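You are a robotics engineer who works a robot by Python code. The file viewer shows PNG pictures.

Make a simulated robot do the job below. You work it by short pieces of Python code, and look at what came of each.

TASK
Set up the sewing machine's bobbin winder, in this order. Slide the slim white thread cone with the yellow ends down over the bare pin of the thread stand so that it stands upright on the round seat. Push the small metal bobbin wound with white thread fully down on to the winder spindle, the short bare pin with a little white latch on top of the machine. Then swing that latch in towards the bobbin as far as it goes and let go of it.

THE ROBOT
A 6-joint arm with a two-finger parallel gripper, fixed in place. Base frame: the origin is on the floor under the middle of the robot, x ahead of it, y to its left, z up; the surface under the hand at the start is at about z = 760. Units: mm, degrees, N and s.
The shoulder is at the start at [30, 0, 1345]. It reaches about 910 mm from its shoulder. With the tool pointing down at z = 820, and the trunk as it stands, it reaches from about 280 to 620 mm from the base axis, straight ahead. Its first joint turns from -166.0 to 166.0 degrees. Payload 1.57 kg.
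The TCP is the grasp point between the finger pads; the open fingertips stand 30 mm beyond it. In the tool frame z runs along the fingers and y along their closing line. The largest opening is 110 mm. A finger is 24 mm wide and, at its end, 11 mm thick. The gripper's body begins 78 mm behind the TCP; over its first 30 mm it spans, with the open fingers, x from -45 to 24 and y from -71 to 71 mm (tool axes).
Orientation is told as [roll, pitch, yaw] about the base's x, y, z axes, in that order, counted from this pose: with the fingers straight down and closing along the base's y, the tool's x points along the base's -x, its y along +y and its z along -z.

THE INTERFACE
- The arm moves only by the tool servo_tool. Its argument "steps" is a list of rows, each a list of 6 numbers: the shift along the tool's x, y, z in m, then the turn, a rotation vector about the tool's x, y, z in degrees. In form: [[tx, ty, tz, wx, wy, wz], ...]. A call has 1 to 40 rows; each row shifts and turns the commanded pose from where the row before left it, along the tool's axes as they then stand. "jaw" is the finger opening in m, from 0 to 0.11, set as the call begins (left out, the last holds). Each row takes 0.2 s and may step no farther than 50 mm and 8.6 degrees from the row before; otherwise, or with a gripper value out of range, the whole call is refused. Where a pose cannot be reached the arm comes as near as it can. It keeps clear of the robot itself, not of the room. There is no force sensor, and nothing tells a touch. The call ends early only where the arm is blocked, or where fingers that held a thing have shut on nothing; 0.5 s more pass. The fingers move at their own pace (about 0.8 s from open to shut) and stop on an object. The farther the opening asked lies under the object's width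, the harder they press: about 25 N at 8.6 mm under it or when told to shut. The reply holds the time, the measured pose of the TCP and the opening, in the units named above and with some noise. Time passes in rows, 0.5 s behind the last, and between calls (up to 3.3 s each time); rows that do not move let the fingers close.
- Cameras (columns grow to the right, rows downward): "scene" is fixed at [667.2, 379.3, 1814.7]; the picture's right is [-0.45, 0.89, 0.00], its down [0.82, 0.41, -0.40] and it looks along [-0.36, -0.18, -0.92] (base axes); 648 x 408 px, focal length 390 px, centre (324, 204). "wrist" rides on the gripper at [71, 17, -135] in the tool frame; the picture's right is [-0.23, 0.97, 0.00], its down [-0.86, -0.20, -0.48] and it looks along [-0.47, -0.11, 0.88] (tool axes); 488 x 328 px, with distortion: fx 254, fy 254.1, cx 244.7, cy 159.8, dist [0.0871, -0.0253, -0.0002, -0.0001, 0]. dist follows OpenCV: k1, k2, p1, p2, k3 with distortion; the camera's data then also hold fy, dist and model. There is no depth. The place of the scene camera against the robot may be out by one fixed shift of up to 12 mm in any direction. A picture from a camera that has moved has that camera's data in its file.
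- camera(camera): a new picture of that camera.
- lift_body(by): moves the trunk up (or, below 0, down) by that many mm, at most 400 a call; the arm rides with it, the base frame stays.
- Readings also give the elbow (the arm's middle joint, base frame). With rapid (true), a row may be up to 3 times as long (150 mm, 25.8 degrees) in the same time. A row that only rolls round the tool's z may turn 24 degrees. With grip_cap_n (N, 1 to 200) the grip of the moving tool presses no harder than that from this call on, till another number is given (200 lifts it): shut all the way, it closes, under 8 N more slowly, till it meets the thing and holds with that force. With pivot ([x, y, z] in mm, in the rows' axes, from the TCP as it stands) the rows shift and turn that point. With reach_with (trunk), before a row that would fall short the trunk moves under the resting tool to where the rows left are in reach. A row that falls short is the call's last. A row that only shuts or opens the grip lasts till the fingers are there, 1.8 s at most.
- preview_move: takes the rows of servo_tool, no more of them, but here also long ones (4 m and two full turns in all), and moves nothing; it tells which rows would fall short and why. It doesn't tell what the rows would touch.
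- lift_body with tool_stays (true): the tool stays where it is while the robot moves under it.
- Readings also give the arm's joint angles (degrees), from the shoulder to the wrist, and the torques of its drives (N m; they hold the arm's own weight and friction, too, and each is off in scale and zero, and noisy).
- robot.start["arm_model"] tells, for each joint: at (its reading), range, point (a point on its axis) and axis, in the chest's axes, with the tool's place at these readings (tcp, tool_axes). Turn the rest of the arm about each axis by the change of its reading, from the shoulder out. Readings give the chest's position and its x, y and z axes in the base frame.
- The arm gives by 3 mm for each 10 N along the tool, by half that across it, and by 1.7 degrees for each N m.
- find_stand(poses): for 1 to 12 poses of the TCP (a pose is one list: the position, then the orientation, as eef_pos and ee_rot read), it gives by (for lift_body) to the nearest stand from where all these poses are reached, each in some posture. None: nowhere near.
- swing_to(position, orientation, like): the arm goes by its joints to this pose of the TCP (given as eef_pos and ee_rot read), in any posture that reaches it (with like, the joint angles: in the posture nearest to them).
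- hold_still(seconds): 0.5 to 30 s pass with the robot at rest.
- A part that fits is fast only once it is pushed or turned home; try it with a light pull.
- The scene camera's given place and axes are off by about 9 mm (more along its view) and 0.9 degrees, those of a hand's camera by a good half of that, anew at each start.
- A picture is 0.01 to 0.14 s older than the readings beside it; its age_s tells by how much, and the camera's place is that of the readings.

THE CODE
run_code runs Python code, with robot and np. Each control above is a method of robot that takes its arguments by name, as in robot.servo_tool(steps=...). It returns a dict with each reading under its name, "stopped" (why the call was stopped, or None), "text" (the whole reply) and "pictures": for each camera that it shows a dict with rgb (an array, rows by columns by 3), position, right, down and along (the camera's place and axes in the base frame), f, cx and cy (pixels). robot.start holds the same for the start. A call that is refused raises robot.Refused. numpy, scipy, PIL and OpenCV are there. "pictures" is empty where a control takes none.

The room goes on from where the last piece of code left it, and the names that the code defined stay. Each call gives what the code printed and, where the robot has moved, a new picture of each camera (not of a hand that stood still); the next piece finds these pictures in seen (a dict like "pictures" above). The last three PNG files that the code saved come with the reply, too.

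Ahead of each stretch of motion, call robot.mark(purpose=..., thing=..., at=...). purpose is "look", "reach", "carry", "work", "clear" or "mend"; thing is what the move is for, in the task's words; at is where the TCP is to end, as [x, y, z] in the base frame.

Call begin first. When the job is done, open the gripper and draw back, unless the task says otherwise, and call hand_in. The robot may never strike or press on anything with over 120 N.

Request:
begin()

```text
The code runs in /workdir/runs/start0.
clock: 0.0
eef_pos: [219.4, 325.7, 1256.3]
ee_rot: [0.0, 0.0, 0.0]
grip_width: 110.2
joint angles: [-59.7, 12.3, 0.0, 117.1, -15.8, 59.1, 43.9]
joint torques: [-1.57, -11.34, 0.6, -3.54, -0.18, -0.16, -0.23]
elbow: [83.6, 95.8, 1670.7]
trunk travel left (down, up): [-338.0, 252.0]
chest position: [-0.8, -0.4, 1345.5]
chest axes: [[1.0, 0.0, 0.0], [0.0, 1.0, 0.0], [0.0, 0.0, 1.0]]
at 0 s; pictures: scene, wrist
```

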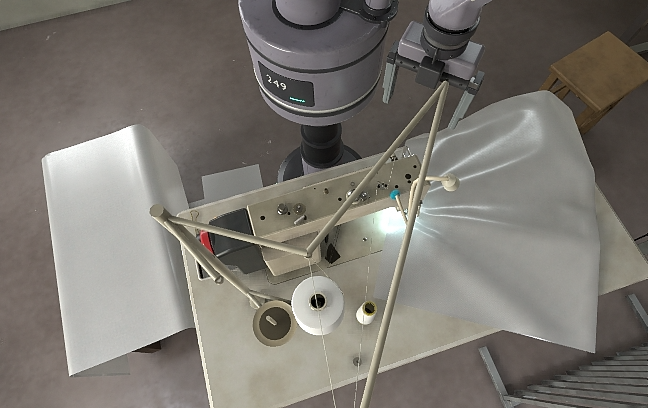

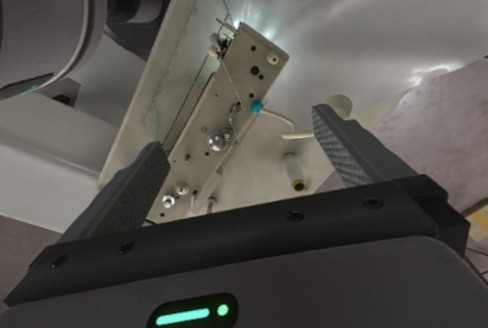

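```python
import cv2, json
from PIL import Image
s=robot.start
print({k:v for k,v in s.items() if k not in('pictures',)})
for k,p in s['pictures'].items():
    print(k,{a:b for a,b in p.items() if a!='rgb'})
def zoom(p,box,scale,name):
    im=Image.fromarray(np.asarray(p['rgb']).astype(np.uint8)).crop(box)
    im=im.resize((int(im.width*scale),int(im.height*scale)),Image.BICUBIC); im.save(name)
zoom(s['pictures']['scene'],(130,110,480,408),4,'a.png')
zoom(s['pictures']['wrist'],(100,0,400,250),4,'b.png')
```

```text
{'stopped': None, 'text': 'clock: 0.0\neef_pos: [219.4, 325.7, 1256.3]\nee_rot: [0.0, 0.0, 0.0]\ngrip_width: 110.2\njoint angles: [-59.7, 12.3, 0.0, 117.1, -15.8, 59.1, 43.9]\njoint torques: [-1.57, -11.34, 0.6, -3.54, -0.18, -0.16, -0.23]\nelbow: [83.6, 95.8, 1670.7]\ntrunk travel left (down, up): [-338.0, 252.0]\nchest position: [-0.8, -0.4, 1345.5]\nchest axes: [[1.0, 0.0, 0.0], [0.0, 1.0, 0.0], [0.0, 0.0, 1.0]]', 'clock': 0.0, 'eef_pos': [219.4, 325.7, 1256.3], 'ee_rot': [0.0, 0.0, 0.0], 'grip_width': 110.2, 'joint angles': [-59.7, 12.3, 0.0, 117.1, -15.8, 59.1, 43.9], 'joint torques': [-1.57, -11.34, 0.6, -3.54, -0.18, -0.16, -0.23], 'elbow': [83.6, 95.8, 1670.7], 'trunk travel left (down, up)': [-338.0, 252.0], 'chest position': [-0.8, -0.4, 1345.5], 'chest axes': [[1.0, 0.0, 0.0], [0.0, 1.0, 0.0], [0.0, 0.0, 1.0]], 'arm_model': {'at': [-59.75, 12.31, 0.0, 117.12, -15.84, 59.11, 43.92], 'range': [[-164.0, 164.0], [-84.0, 118.0], [0.0, 0.0], [2.0, 147.0], [-164.0, 164.0], [-164.0, 164.0], [-172.0, 172.0]], 'point': [[30.0, 0.0, -161.9], [30.0, 0.0, 0.0], [41.1, 19.0, 100.6], [84.8, 94.0, 327.5], [136.0, 181.7, 291.3], [219.8, 325.4, 154.5], [219.8, 325.4, 84.5]], 'axis': [[0.0, 0.0, -1.0], [-0.8638, 0.5038, 0.0], [0.0, 0.0, 0.0], [-0.8638, 0.5038, 0.0],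 [0.3891, 0.6672, -0.6352], [-0.6006, 0.6237, -0.5002], [0.0001, 0.0, -1.0]], 'slides': [False, False, False, False, False, False, False], 'tcp': [219.8, 325.4, -88.5], 'tool_axes': [[-1.0, 0.0, -0.0001], [0.0, 1.0, 0.0], [0.0001, 0.0, -1.0]]}}
scene {'position': array([ 667.2,  379.3, 1814.7]), 'right': array([-0.4468,  0.8946,  0.    ]), 'down': array([ 0.8202,  0.4096, -0.3994]), 'along': array([-0.3573, -0.1784, -0.9168]), 'f': 389.7, 'cx': 324.0, 'cy': 204.0, 'age_s': 0.108}
wrist {'position': array([ 148. ,  341.9, 1391.3]), 'right': array([ 2.276e-01,  9.738e-01, -1.000e-04]), 'down': array([ 0.8547, -0.1997,  0.4792]), 'along': array([ 0.4667, -0.1091, -0.8777]), 'f': 254.0, 'cx': 244.7, 'cy': 159.8, 'fy': 254.1, 'dist': array([ 0.0871, -0.0253, -0.0002, -0.0001,  0.    ]), 'model': 'radial', 'age_s': 0.09}
at 0 s; pictures: a.png, b.png
```

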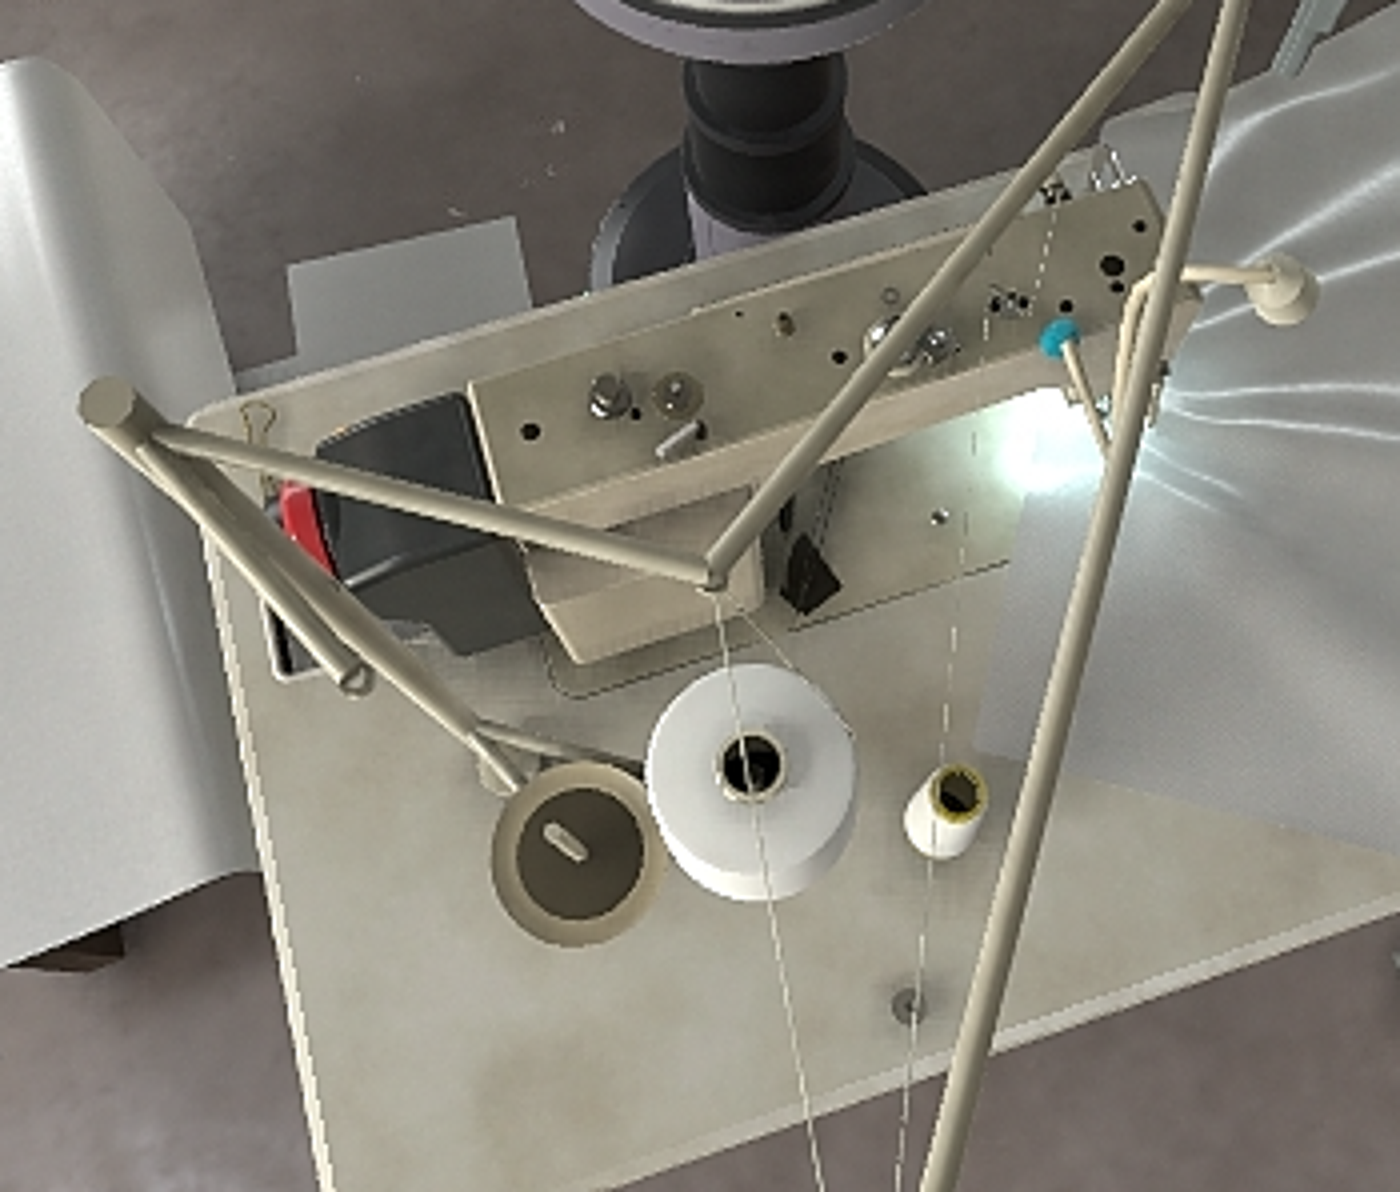

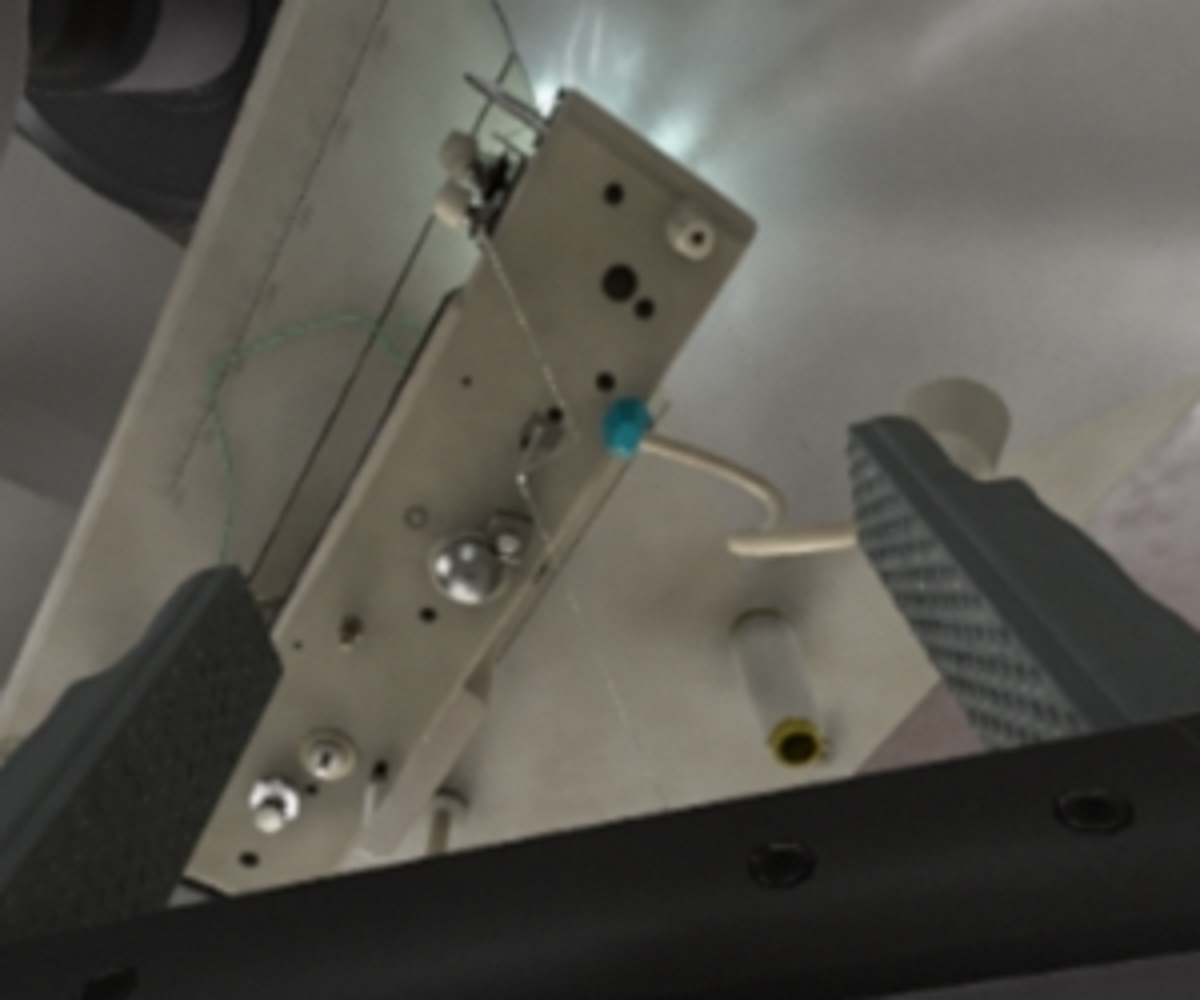

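```python
from scipy.spatial.transform import Rotation as Rot
def ray(p,u,v):
    if 'dist' in p:
        K=np.array([[p['f'],0,p['cx']],[0,p['fy'],p['cy']],[0,0,1]])
        x,y=cv2.undistortPoints(np.array([[[u,v]]],float),K,np.array(p['dist'],float))[0,0]
    else:
        x,y=(u-p['cx'])/p['f'],(v-p['cy'])/p['f']
    d=x*np.array(p['right'])+y*np.array(p['down'])+np.array(p['along'])
    return np.array(p['position'],float),d/np.linalg.norm(d)
def proj(p,X):
    X=np.atleast_2d(X)-np.array(p['position']); z=X@p['along']; x=X@p['right']/z; y=X@p['down']/z
    if 'dist' in p:
        k1,k2,p1,p2,k3=p['dist']; r2=x*x+y*y; g=1+k1*r2+k2*r2*r2
        x,y=x*g+2*p1*x*y+p2*(r2+2*x*x), y*g+p1*(r2+2*y*y)+2*p2*x*y
    return np.c_[x*p['f']+p['cx'],y*p.get('fy',p['f'])+p['cy']].squeeze()
def atz(p,u,v,z):
    o,d=ray(p,u,v); return o+d*(z-o[2])/d[2]
def tri(*obs):
    A=np.zeros((3,3));b=np.zeros(3);rs=[ray(*o) for o in obs]
    for o,d in rs:
        M=np.eye(3)-np.outer(d,d);A+=M;b+=M@o
    X=np.linalg.solve(A,b)
    return X.round(1),[round(float(np.linalg.norm(np.cross(X-o,d))),1) for o,d in rs]
def avg(cam,n=8):
    ps=[robot.camera(camera=cam)['pictures'][cam] for i in range(n)]
    p=dict(ps[-1]); p['rgb']=np.mean([q['rgb'].astype(float) for q in ps],0)
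    for k in('position','right','down','along'): p[k]=np.mean([q[k] for q in ps],0)
    return p
np.set_printoptions(suppress=True,precision=2)
S0=avg('scene');W0=avg('wrist')
sa=lambda x,y:(S0,130+x/4-.5,110+y/4-.5)
wb=lambda x,y:(W0,100+x/4-.5,y/4-.5)
for n,a,b in [('cone top',(960,792),(796,742)),('hole big',(1112,265),(620,283)),('hole1',(1139,226),(613,192)),('hole2',(1066,306),(605,382)),('hole3',(839,357),(428,614)),('hole end',(531,431),(249,859)),('blue',(1059,337),(626,425)),('spindle',(676,388),(325,765)),('latch piv',(700,431),(380,769)),('hole4',(636,413),(311,790))]:
    print(n,tri(sa(*a),wb(*b)))
print('bobbin',atz(*sa(908,1005),765))
zoom(S0,(240,260,400,380),8,'a.png')
zoom(S0,(250,170,350,250),12,'b.png')
zoom(S0,(0,0,648,408),2.3,'c.png')
```

```text
cone top (array([497.8, 398.5, 905.9]), [11.8, 11.8])
hole big (array([ 210.3,  352.9, 1022.7]), [11.8, 11.8])
hole1 (array([ 181.9,  357. , 1026.3]), [12.3, 12.3])
hole2 (array([ 243.3,  339.8, 1018. ]), [11.1, 11.1])
hole3 (array([ 324.4,  241.1, 1008.3]), [6.5, 6.5])
hole end (array([439.3, 108.1, 997.4]), [2.1, 2.1])
blue (array([ 261.6,  343.7, 1014.6]), [10.9, 10.9])
spindle (array([ 384.8,  171.6, 1013.2]), [3.3, 3.3])
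latch piv (array([ 398.5,  192.4, 1004. ]), [4.5, 4.5])
hole4 (array([ 404.1,  155.4, 1001.4]), [3.6, 3.6])
bobbin [604.21 438.69 765.  ]
at 0 s; pictures: a.png, b.png, c.png
```

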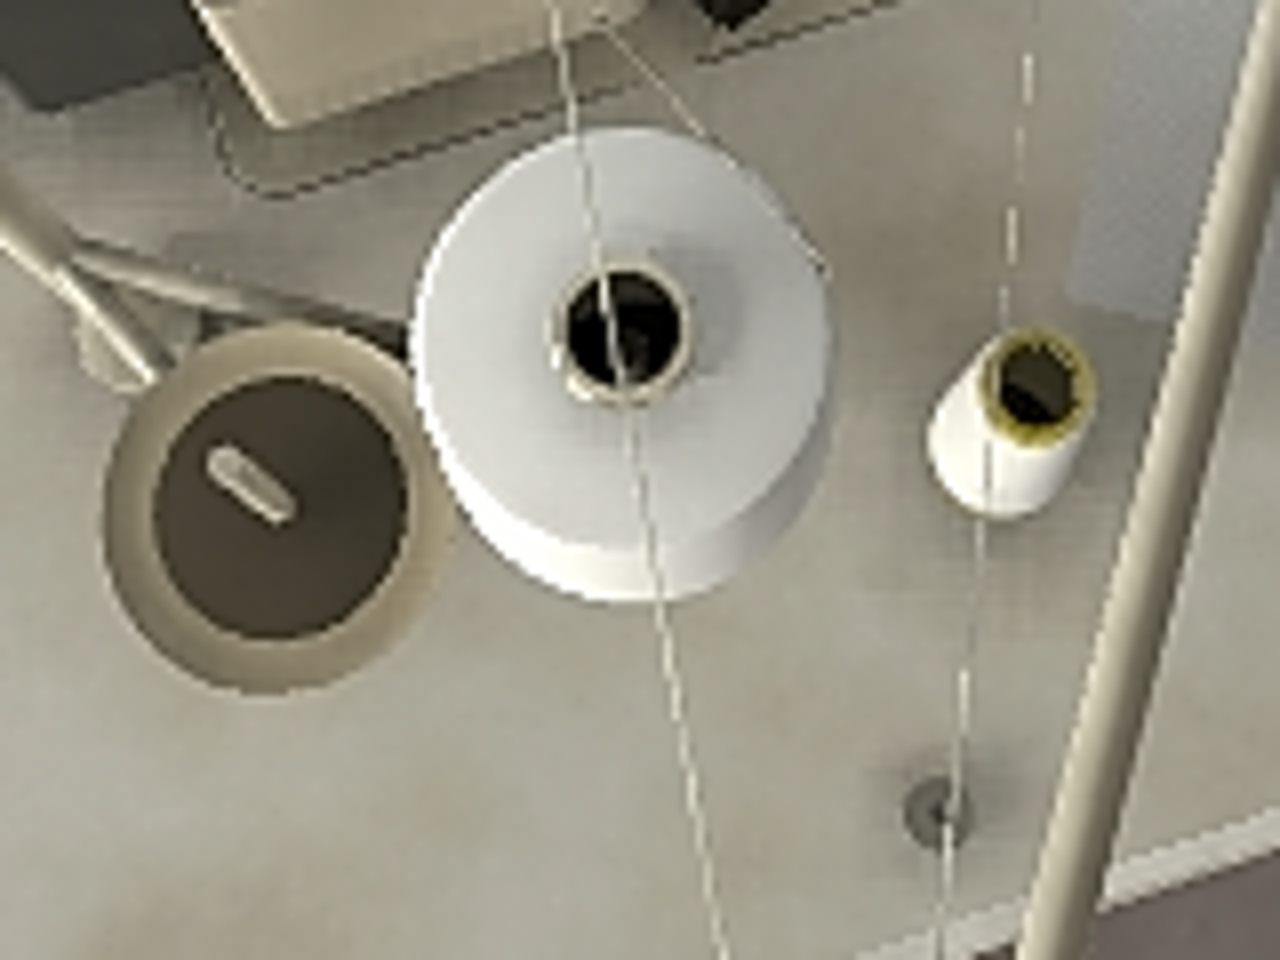

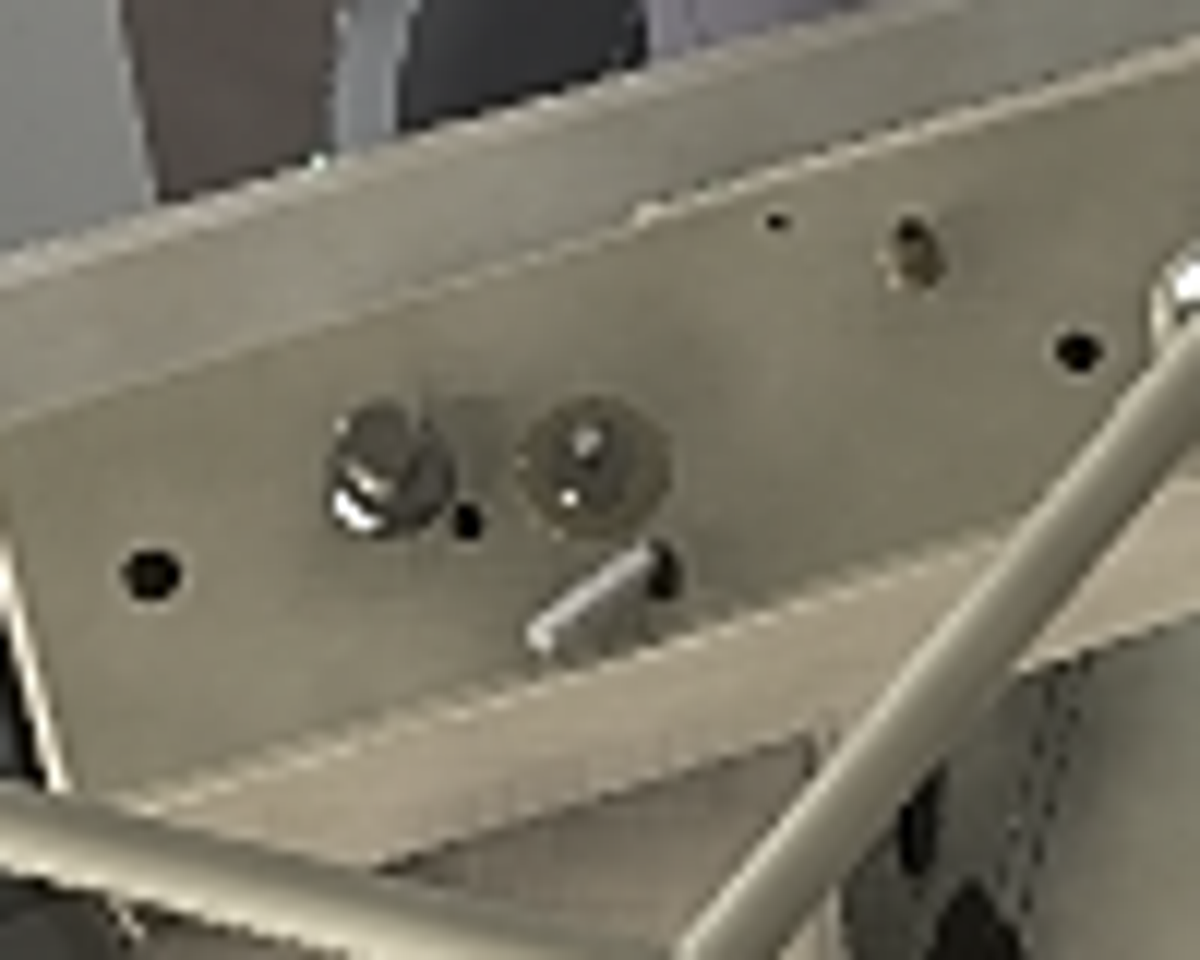

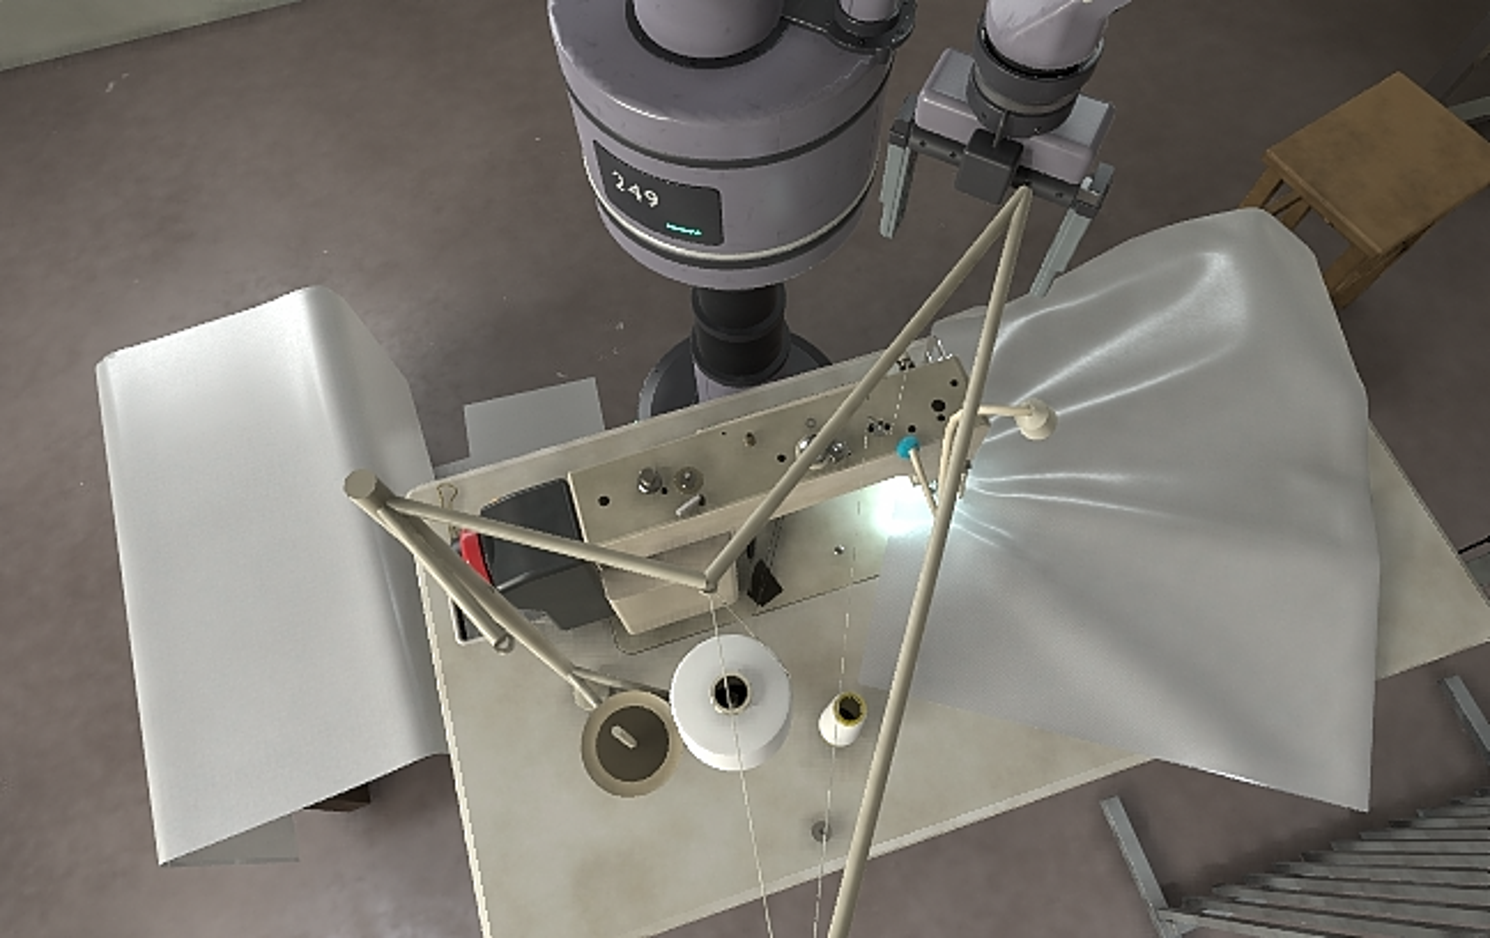

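```python
print('tips',proj(S0,[[219.4,325.7-60,1226.3],[219.4,325.7+60,1226.3]]))
print('base',proj(S0,[[0,0,0],[0,0,500]]))
b=atz(S0,254,303,765);print('pole base',b)
print('pole base w',tri((S0,254,303),wb(447,800)))
for z in range(1200,1700,50):
    print(z,'top',atz(S0,157,211,z)[:2],'armroot',atz(S0,166,219,z)[:2],'j1',atz(S0,308,253,z)[:2],'j2',atz(S0,445,83,z)[:2],'edge',atz(S0,364,407,z)[:2],'arm2',atz(S0,218,278,z)[:2])
for z in range(800,1150,50):
    print(z,'seat',atz(S0,274.5,323,z)[:2],'pintop',atz(S0,267.5,317.5,z)[:2],'big',atz(S0,317.5,300.5,z)[:2])
zoom(S0,(360,0,510,140),8,'a.png')
zoom(S0,(140,190,330,350),7,'b.png')
zoom(W0,(0,0,488,328),3,'c.png')
```

```text
tips [[377.31 107.18]
 [438.85 131.64]]
base [[315.85 208.39]
 [313.37 158.23]]
pole base [596.4  137.01 765.  ]
pole base w (array([595.8, 133.6, 760.2]), [2.2, 2.2])
1200 top [566.68  10.46] armroot [571.86  32.88] j1 [517.29 275.29] j2 [ 85.14 357.74] edge [680.37 448.59] arm2 [617.65 166.3 ]
1250 top [574.85  40.46] armroot [579.62  61.05] j1 [529.49 283.75] j2 [132.48 359.49] edge [679.29 442.95] arm2 [621.68 183.63]
1300 top [583.03  70.47] armroot [587.37  89.23] j1 [541.68 292.21] j2 [179.83 361.25] edge [678.22 437.32] arm2 [625.71 200.95]
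1350 top [591.21 100.47] armroot [595.13 117.41] j1 [553.87 300.67] j2 [227.17 363.  ] edge [677.15 431.68] arm2 [629.74 218.28]
1400 top [599.38 130.47] armroot [602.88 145.59] j1 [566.07 309.13] j2 [274.52 364.75] edge [676.08 426.04] arm2 [633.77 235.6 ]
1450 top [607.56 160.47] armroot [610.64 173.77] j1 [578.26 317.59] j2 [321.86 366.51] edge [675.01 420.41] arm2 [637.8  252.93]
1500 top [615.74 190.47] armroot [618.39 201.95] j1 [590.45 326.05] j2 [369.21 368.26] edge [673.94 414.77] arm2 [641.83 270.25]
1550 top [623.91 220.47] armroot [626.15 230.12] j1 [602.65 334.51] j2 [416.55 370.01] edge [672.87 409.14] arm2 [645.86 287.58]
1600 top [632.09 250.47] armroot [633.9 258.3] j1 [614.84 342.97] j2 [463.9  371.77] edge [671.8 403.5] arm2 [649.89 304.91]
1650 top [640.27 280.48] armroot [641.66 286.48] j1 [627.03 351.43] j2 [511.24 373.52] edge [670.73 397.86] arm2 [653.92 322.23]
800 seat [618.27 216.21] pintop [614.52 193.86] big [520.6 287.5]
850 seat [620.68 224.25] pintop [617.11 203.  ] big [527.82 292.02]
900 seat [623.09 232.28] pintop [619.71 212.14] big [535.05 296.54]
950 seat [625.5  240.32] pintop [622.31 221.27] big [542.27 301.07]
1000 seat [627.92 248.36] pintop [624.9  230.41] big [549.5  305.59]
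1050 seat [630.33 256.39] pintop [627.5  239.55] big [556.72 310.12]
1100 seat [632.74 264.43] pintop [630.09 248.69] big [563.94 314.64]
at 0 s; pictures: a.png, b.png, c.png
```

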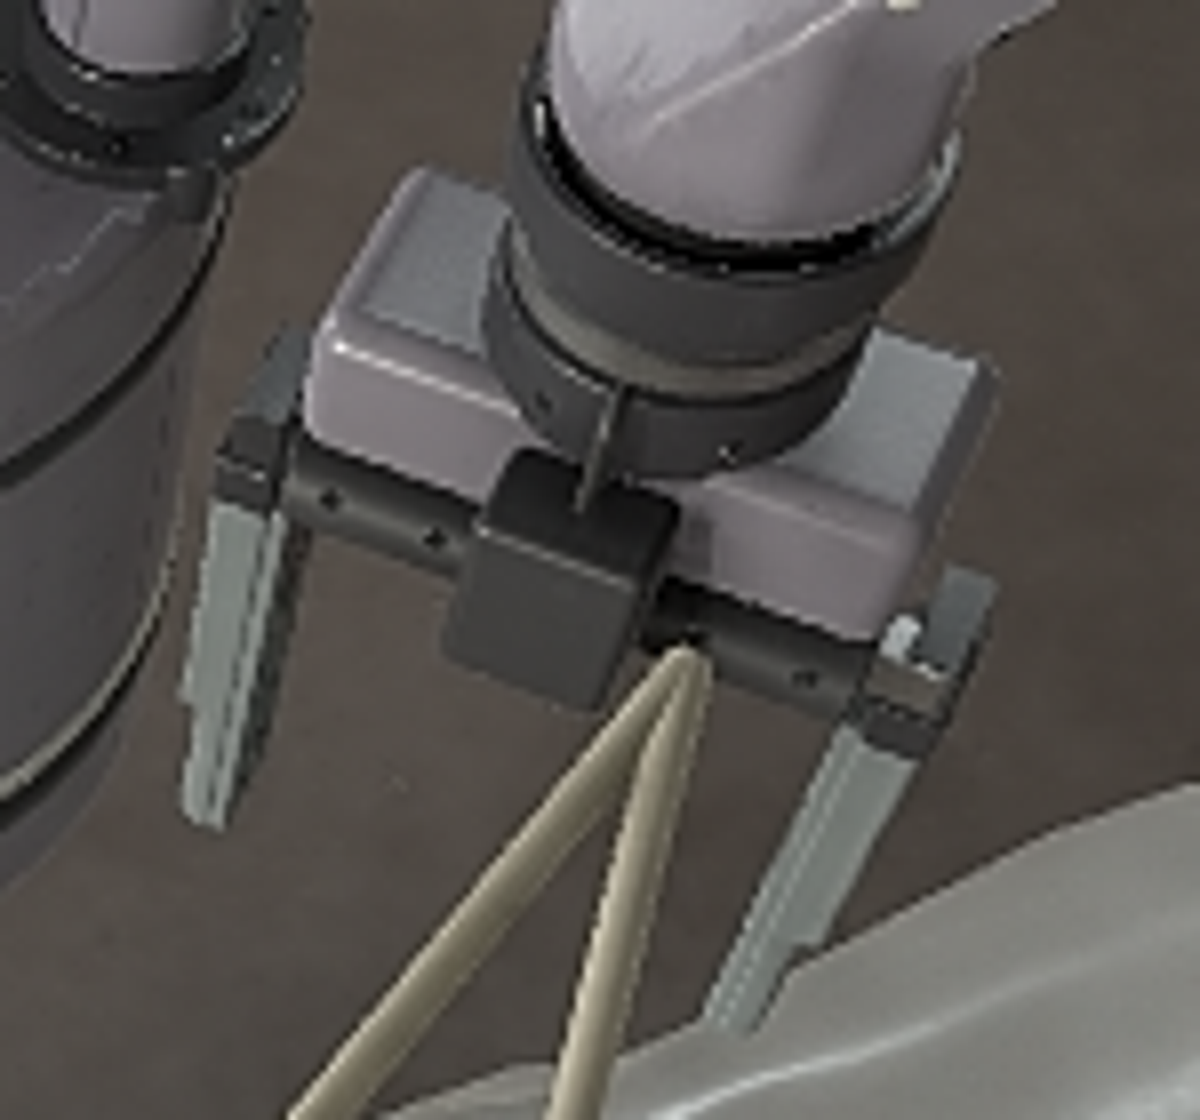

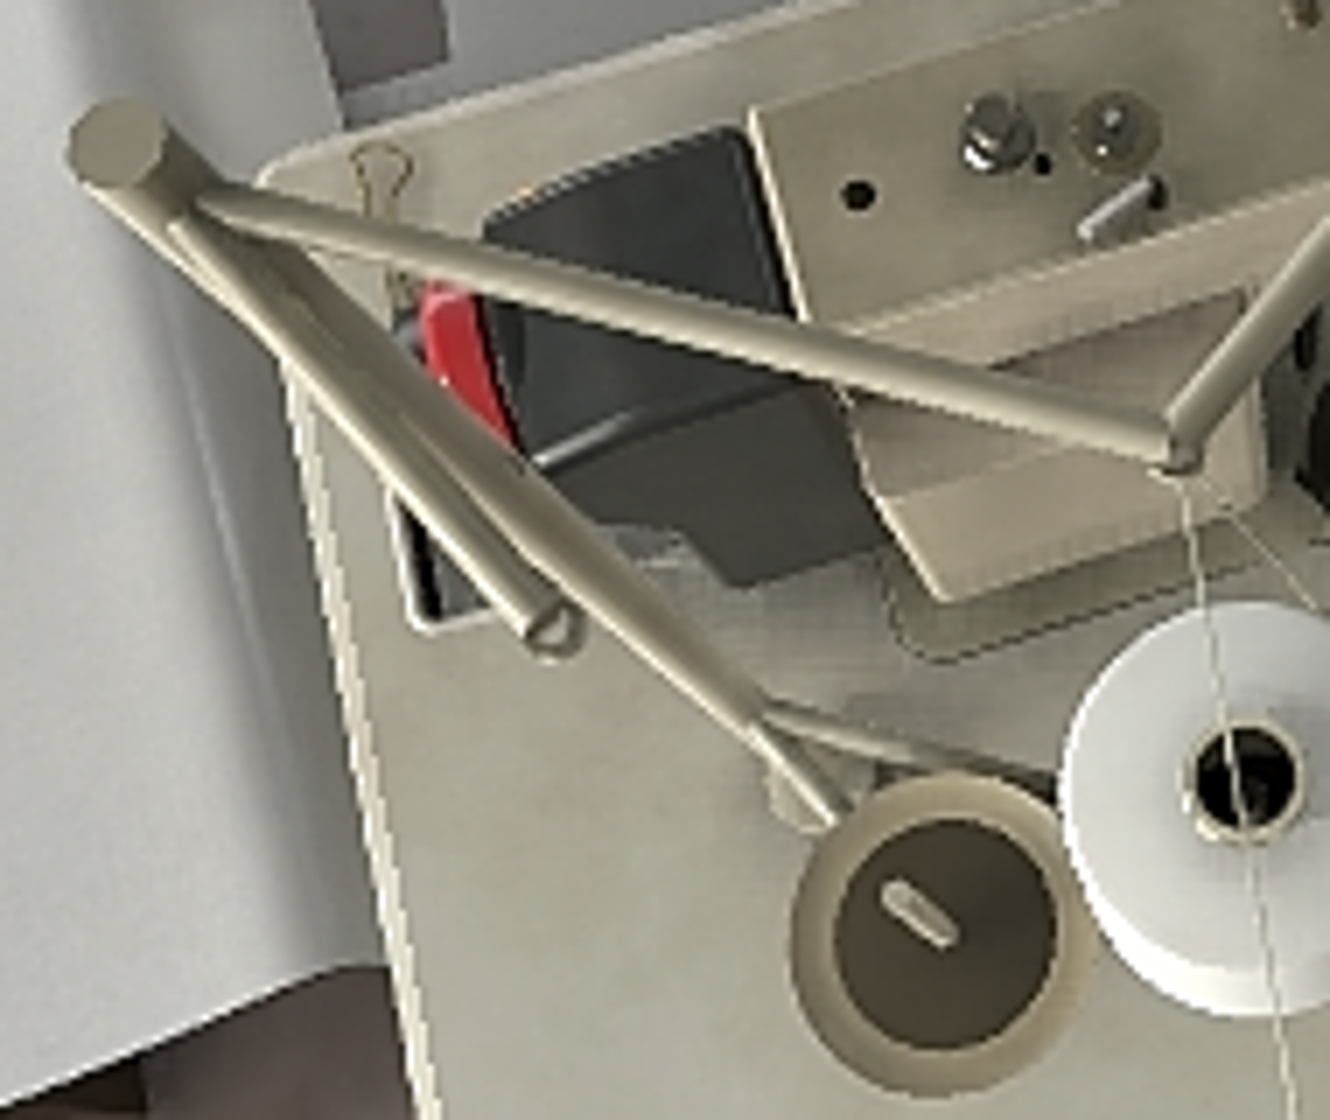

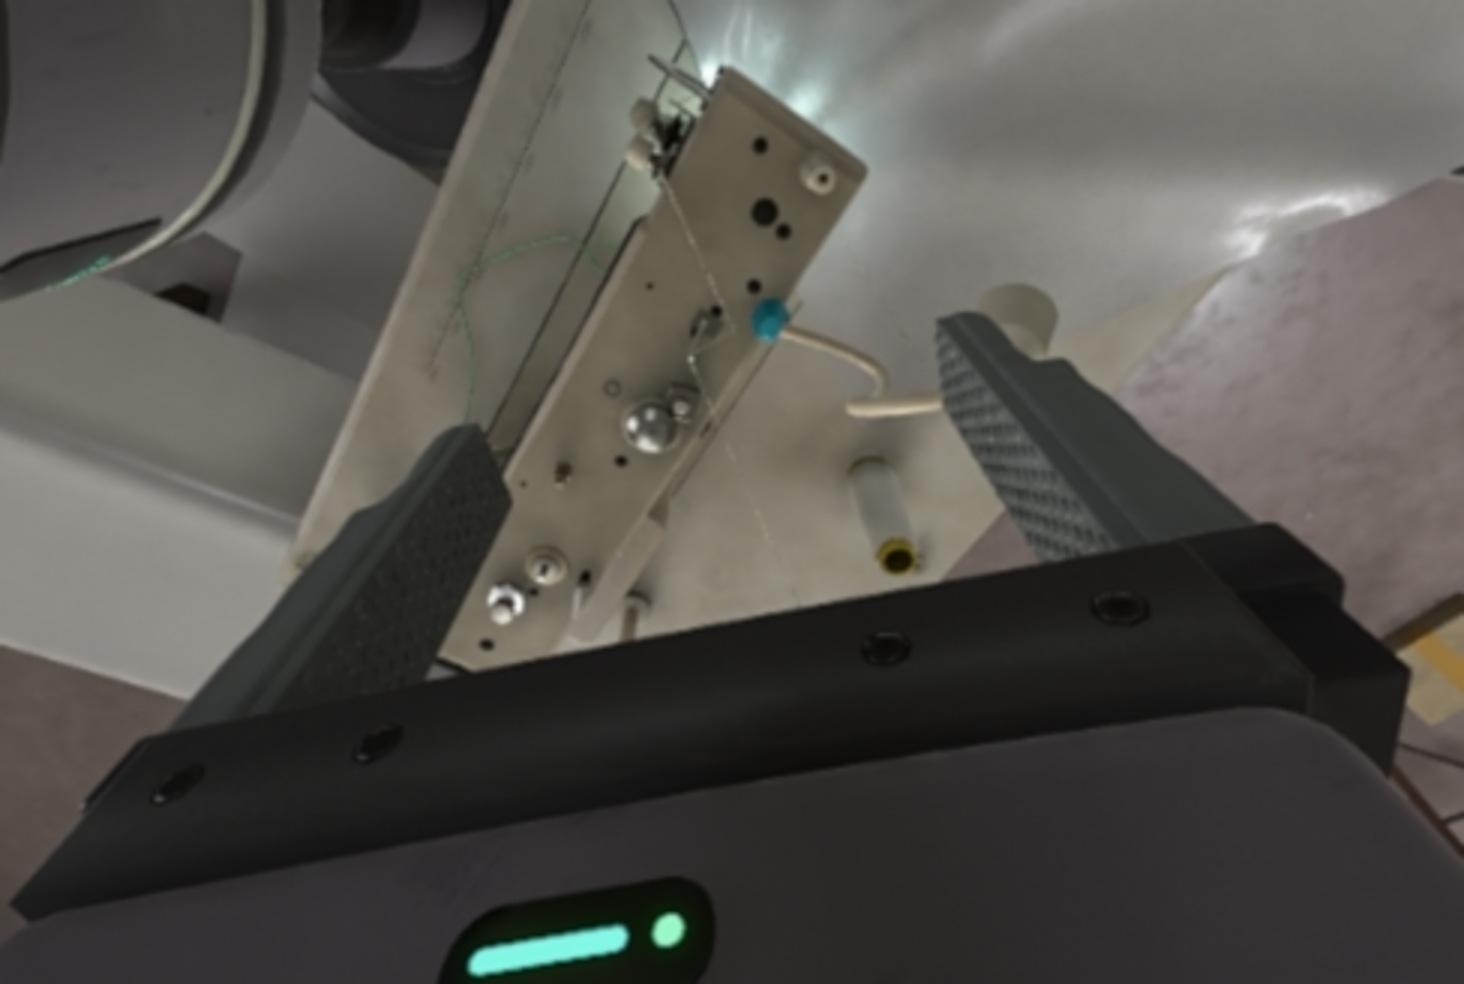

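```python
R0=np.diag([-1.,1,-1])
def Rof(rpy): return Rot.from_euler('xyz',rpy,degrees=True).as_matrix()@R0
def rpyof(R): return Rot.from_matrix(R@R0.T).as_euler('xyz',degrees=True)
P0=np.array(s['eef_pos'])
for y in(-55,55):
    for x in (12,-12):
        print(x,y,(proj(W0,P0+R0@np.array([x,y,30]))+.5)*3)
from scipy.ndimage import map_coordinates
def prof(p,a,b,t,w=9,L=4):
    a=np.array(a,float);b=np.array(b,float);d=(b-a)/np.linalg.norm(b-a);n=np.array([-d[1],d[0]]);c=a+(b-a)*t
    ss=np.arange(-w,w+.01,.5);g=p['rgb'].mean(2)
    return np.mean([map_coordinates(g,[(c[1]+l*d[1]+ss*n[1]),(c[0]+l*d[0]+ss*n[0])],order=1) for l in np.arange(-L,L+.1,.5)],0)
def strip(p,a,b,w=12,sc=4,sy=12):
    a=np.array(a,float);b=np.array(b,float);L=np.linalg.norm(b-a);d=(b-a)/L;n=np.array([-d[1],d[0]])
    l,ss=np.meshgrid(np.linspace(0,L,1300),np.arange(-w,w,1/sy))
    return np.dstack([map_coordinates(p['rgb'][...,k],[a[1]+l*d[1]+ss*n[1],a[0]+l*d[0]+ss*n[0]],order=1) for k in range(3)])
Image.fromarray(np.vstack([strip(S0,(166,218),(308,254)),strip(S0,(307,252),(445,82)),strip(S0,(446,82),(364,407))]).astype(np.uint8)).save('a.png')
def zg(p,box,scale,name,step=10,gain=1,pts=None):
    a=np.clip(np.asarray(p['rgb'],float)*gain,0,255).astype(np.uint8)
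    im=Image.fromarray(a).crop(box); im=np.array(im.resize((int(im.width*scale),int(im.height*scale)),Image.BICUBIC))
    for u in range(-(-box[0]//step)*step,box[2],step):
        x=int((u-box[0]+.5)*scale); cv2.line(im,(x,0),(x,8),(255,255,0),1); cv2.putText(im,str(u),(x-12,22),0,.4,(255,255,0),1)
    for v in range(-(-box[1]//step)*step,box[3],step):
        y=int((v-box[1]+.5)*scale); cv2.line(im,(0,y),(8,y),(255,255,0),1); cv2.putText(im,str(v),(10,y+4),0,.4,(255,255,0),1)
    if pts is not None:
        for u,v in np.atleast_2d(pts):
            if np.isfinite(u) and abs(u)<5e3 and abs(v)<5e3: cv2.circle(im,(int((u-box[0]+.5)*scale),int((v-box[1]+.5)*scale)),2,(255,0,0),-1)
    Image.fromarray(im).save(name)
zg(W0,(140,80,360,230),6,'b.png',gain=1.5)
zg(S0,(340,135,470,245),10,'c.png')
```

```text
12 -55 [497.73 420.84]
-12 -55 [534.11 506.65]
12 55 [970.63 315.72]
-12 55 [978.8  414.32]
at 0 s; pictures: a.png, b.png, c.png
```

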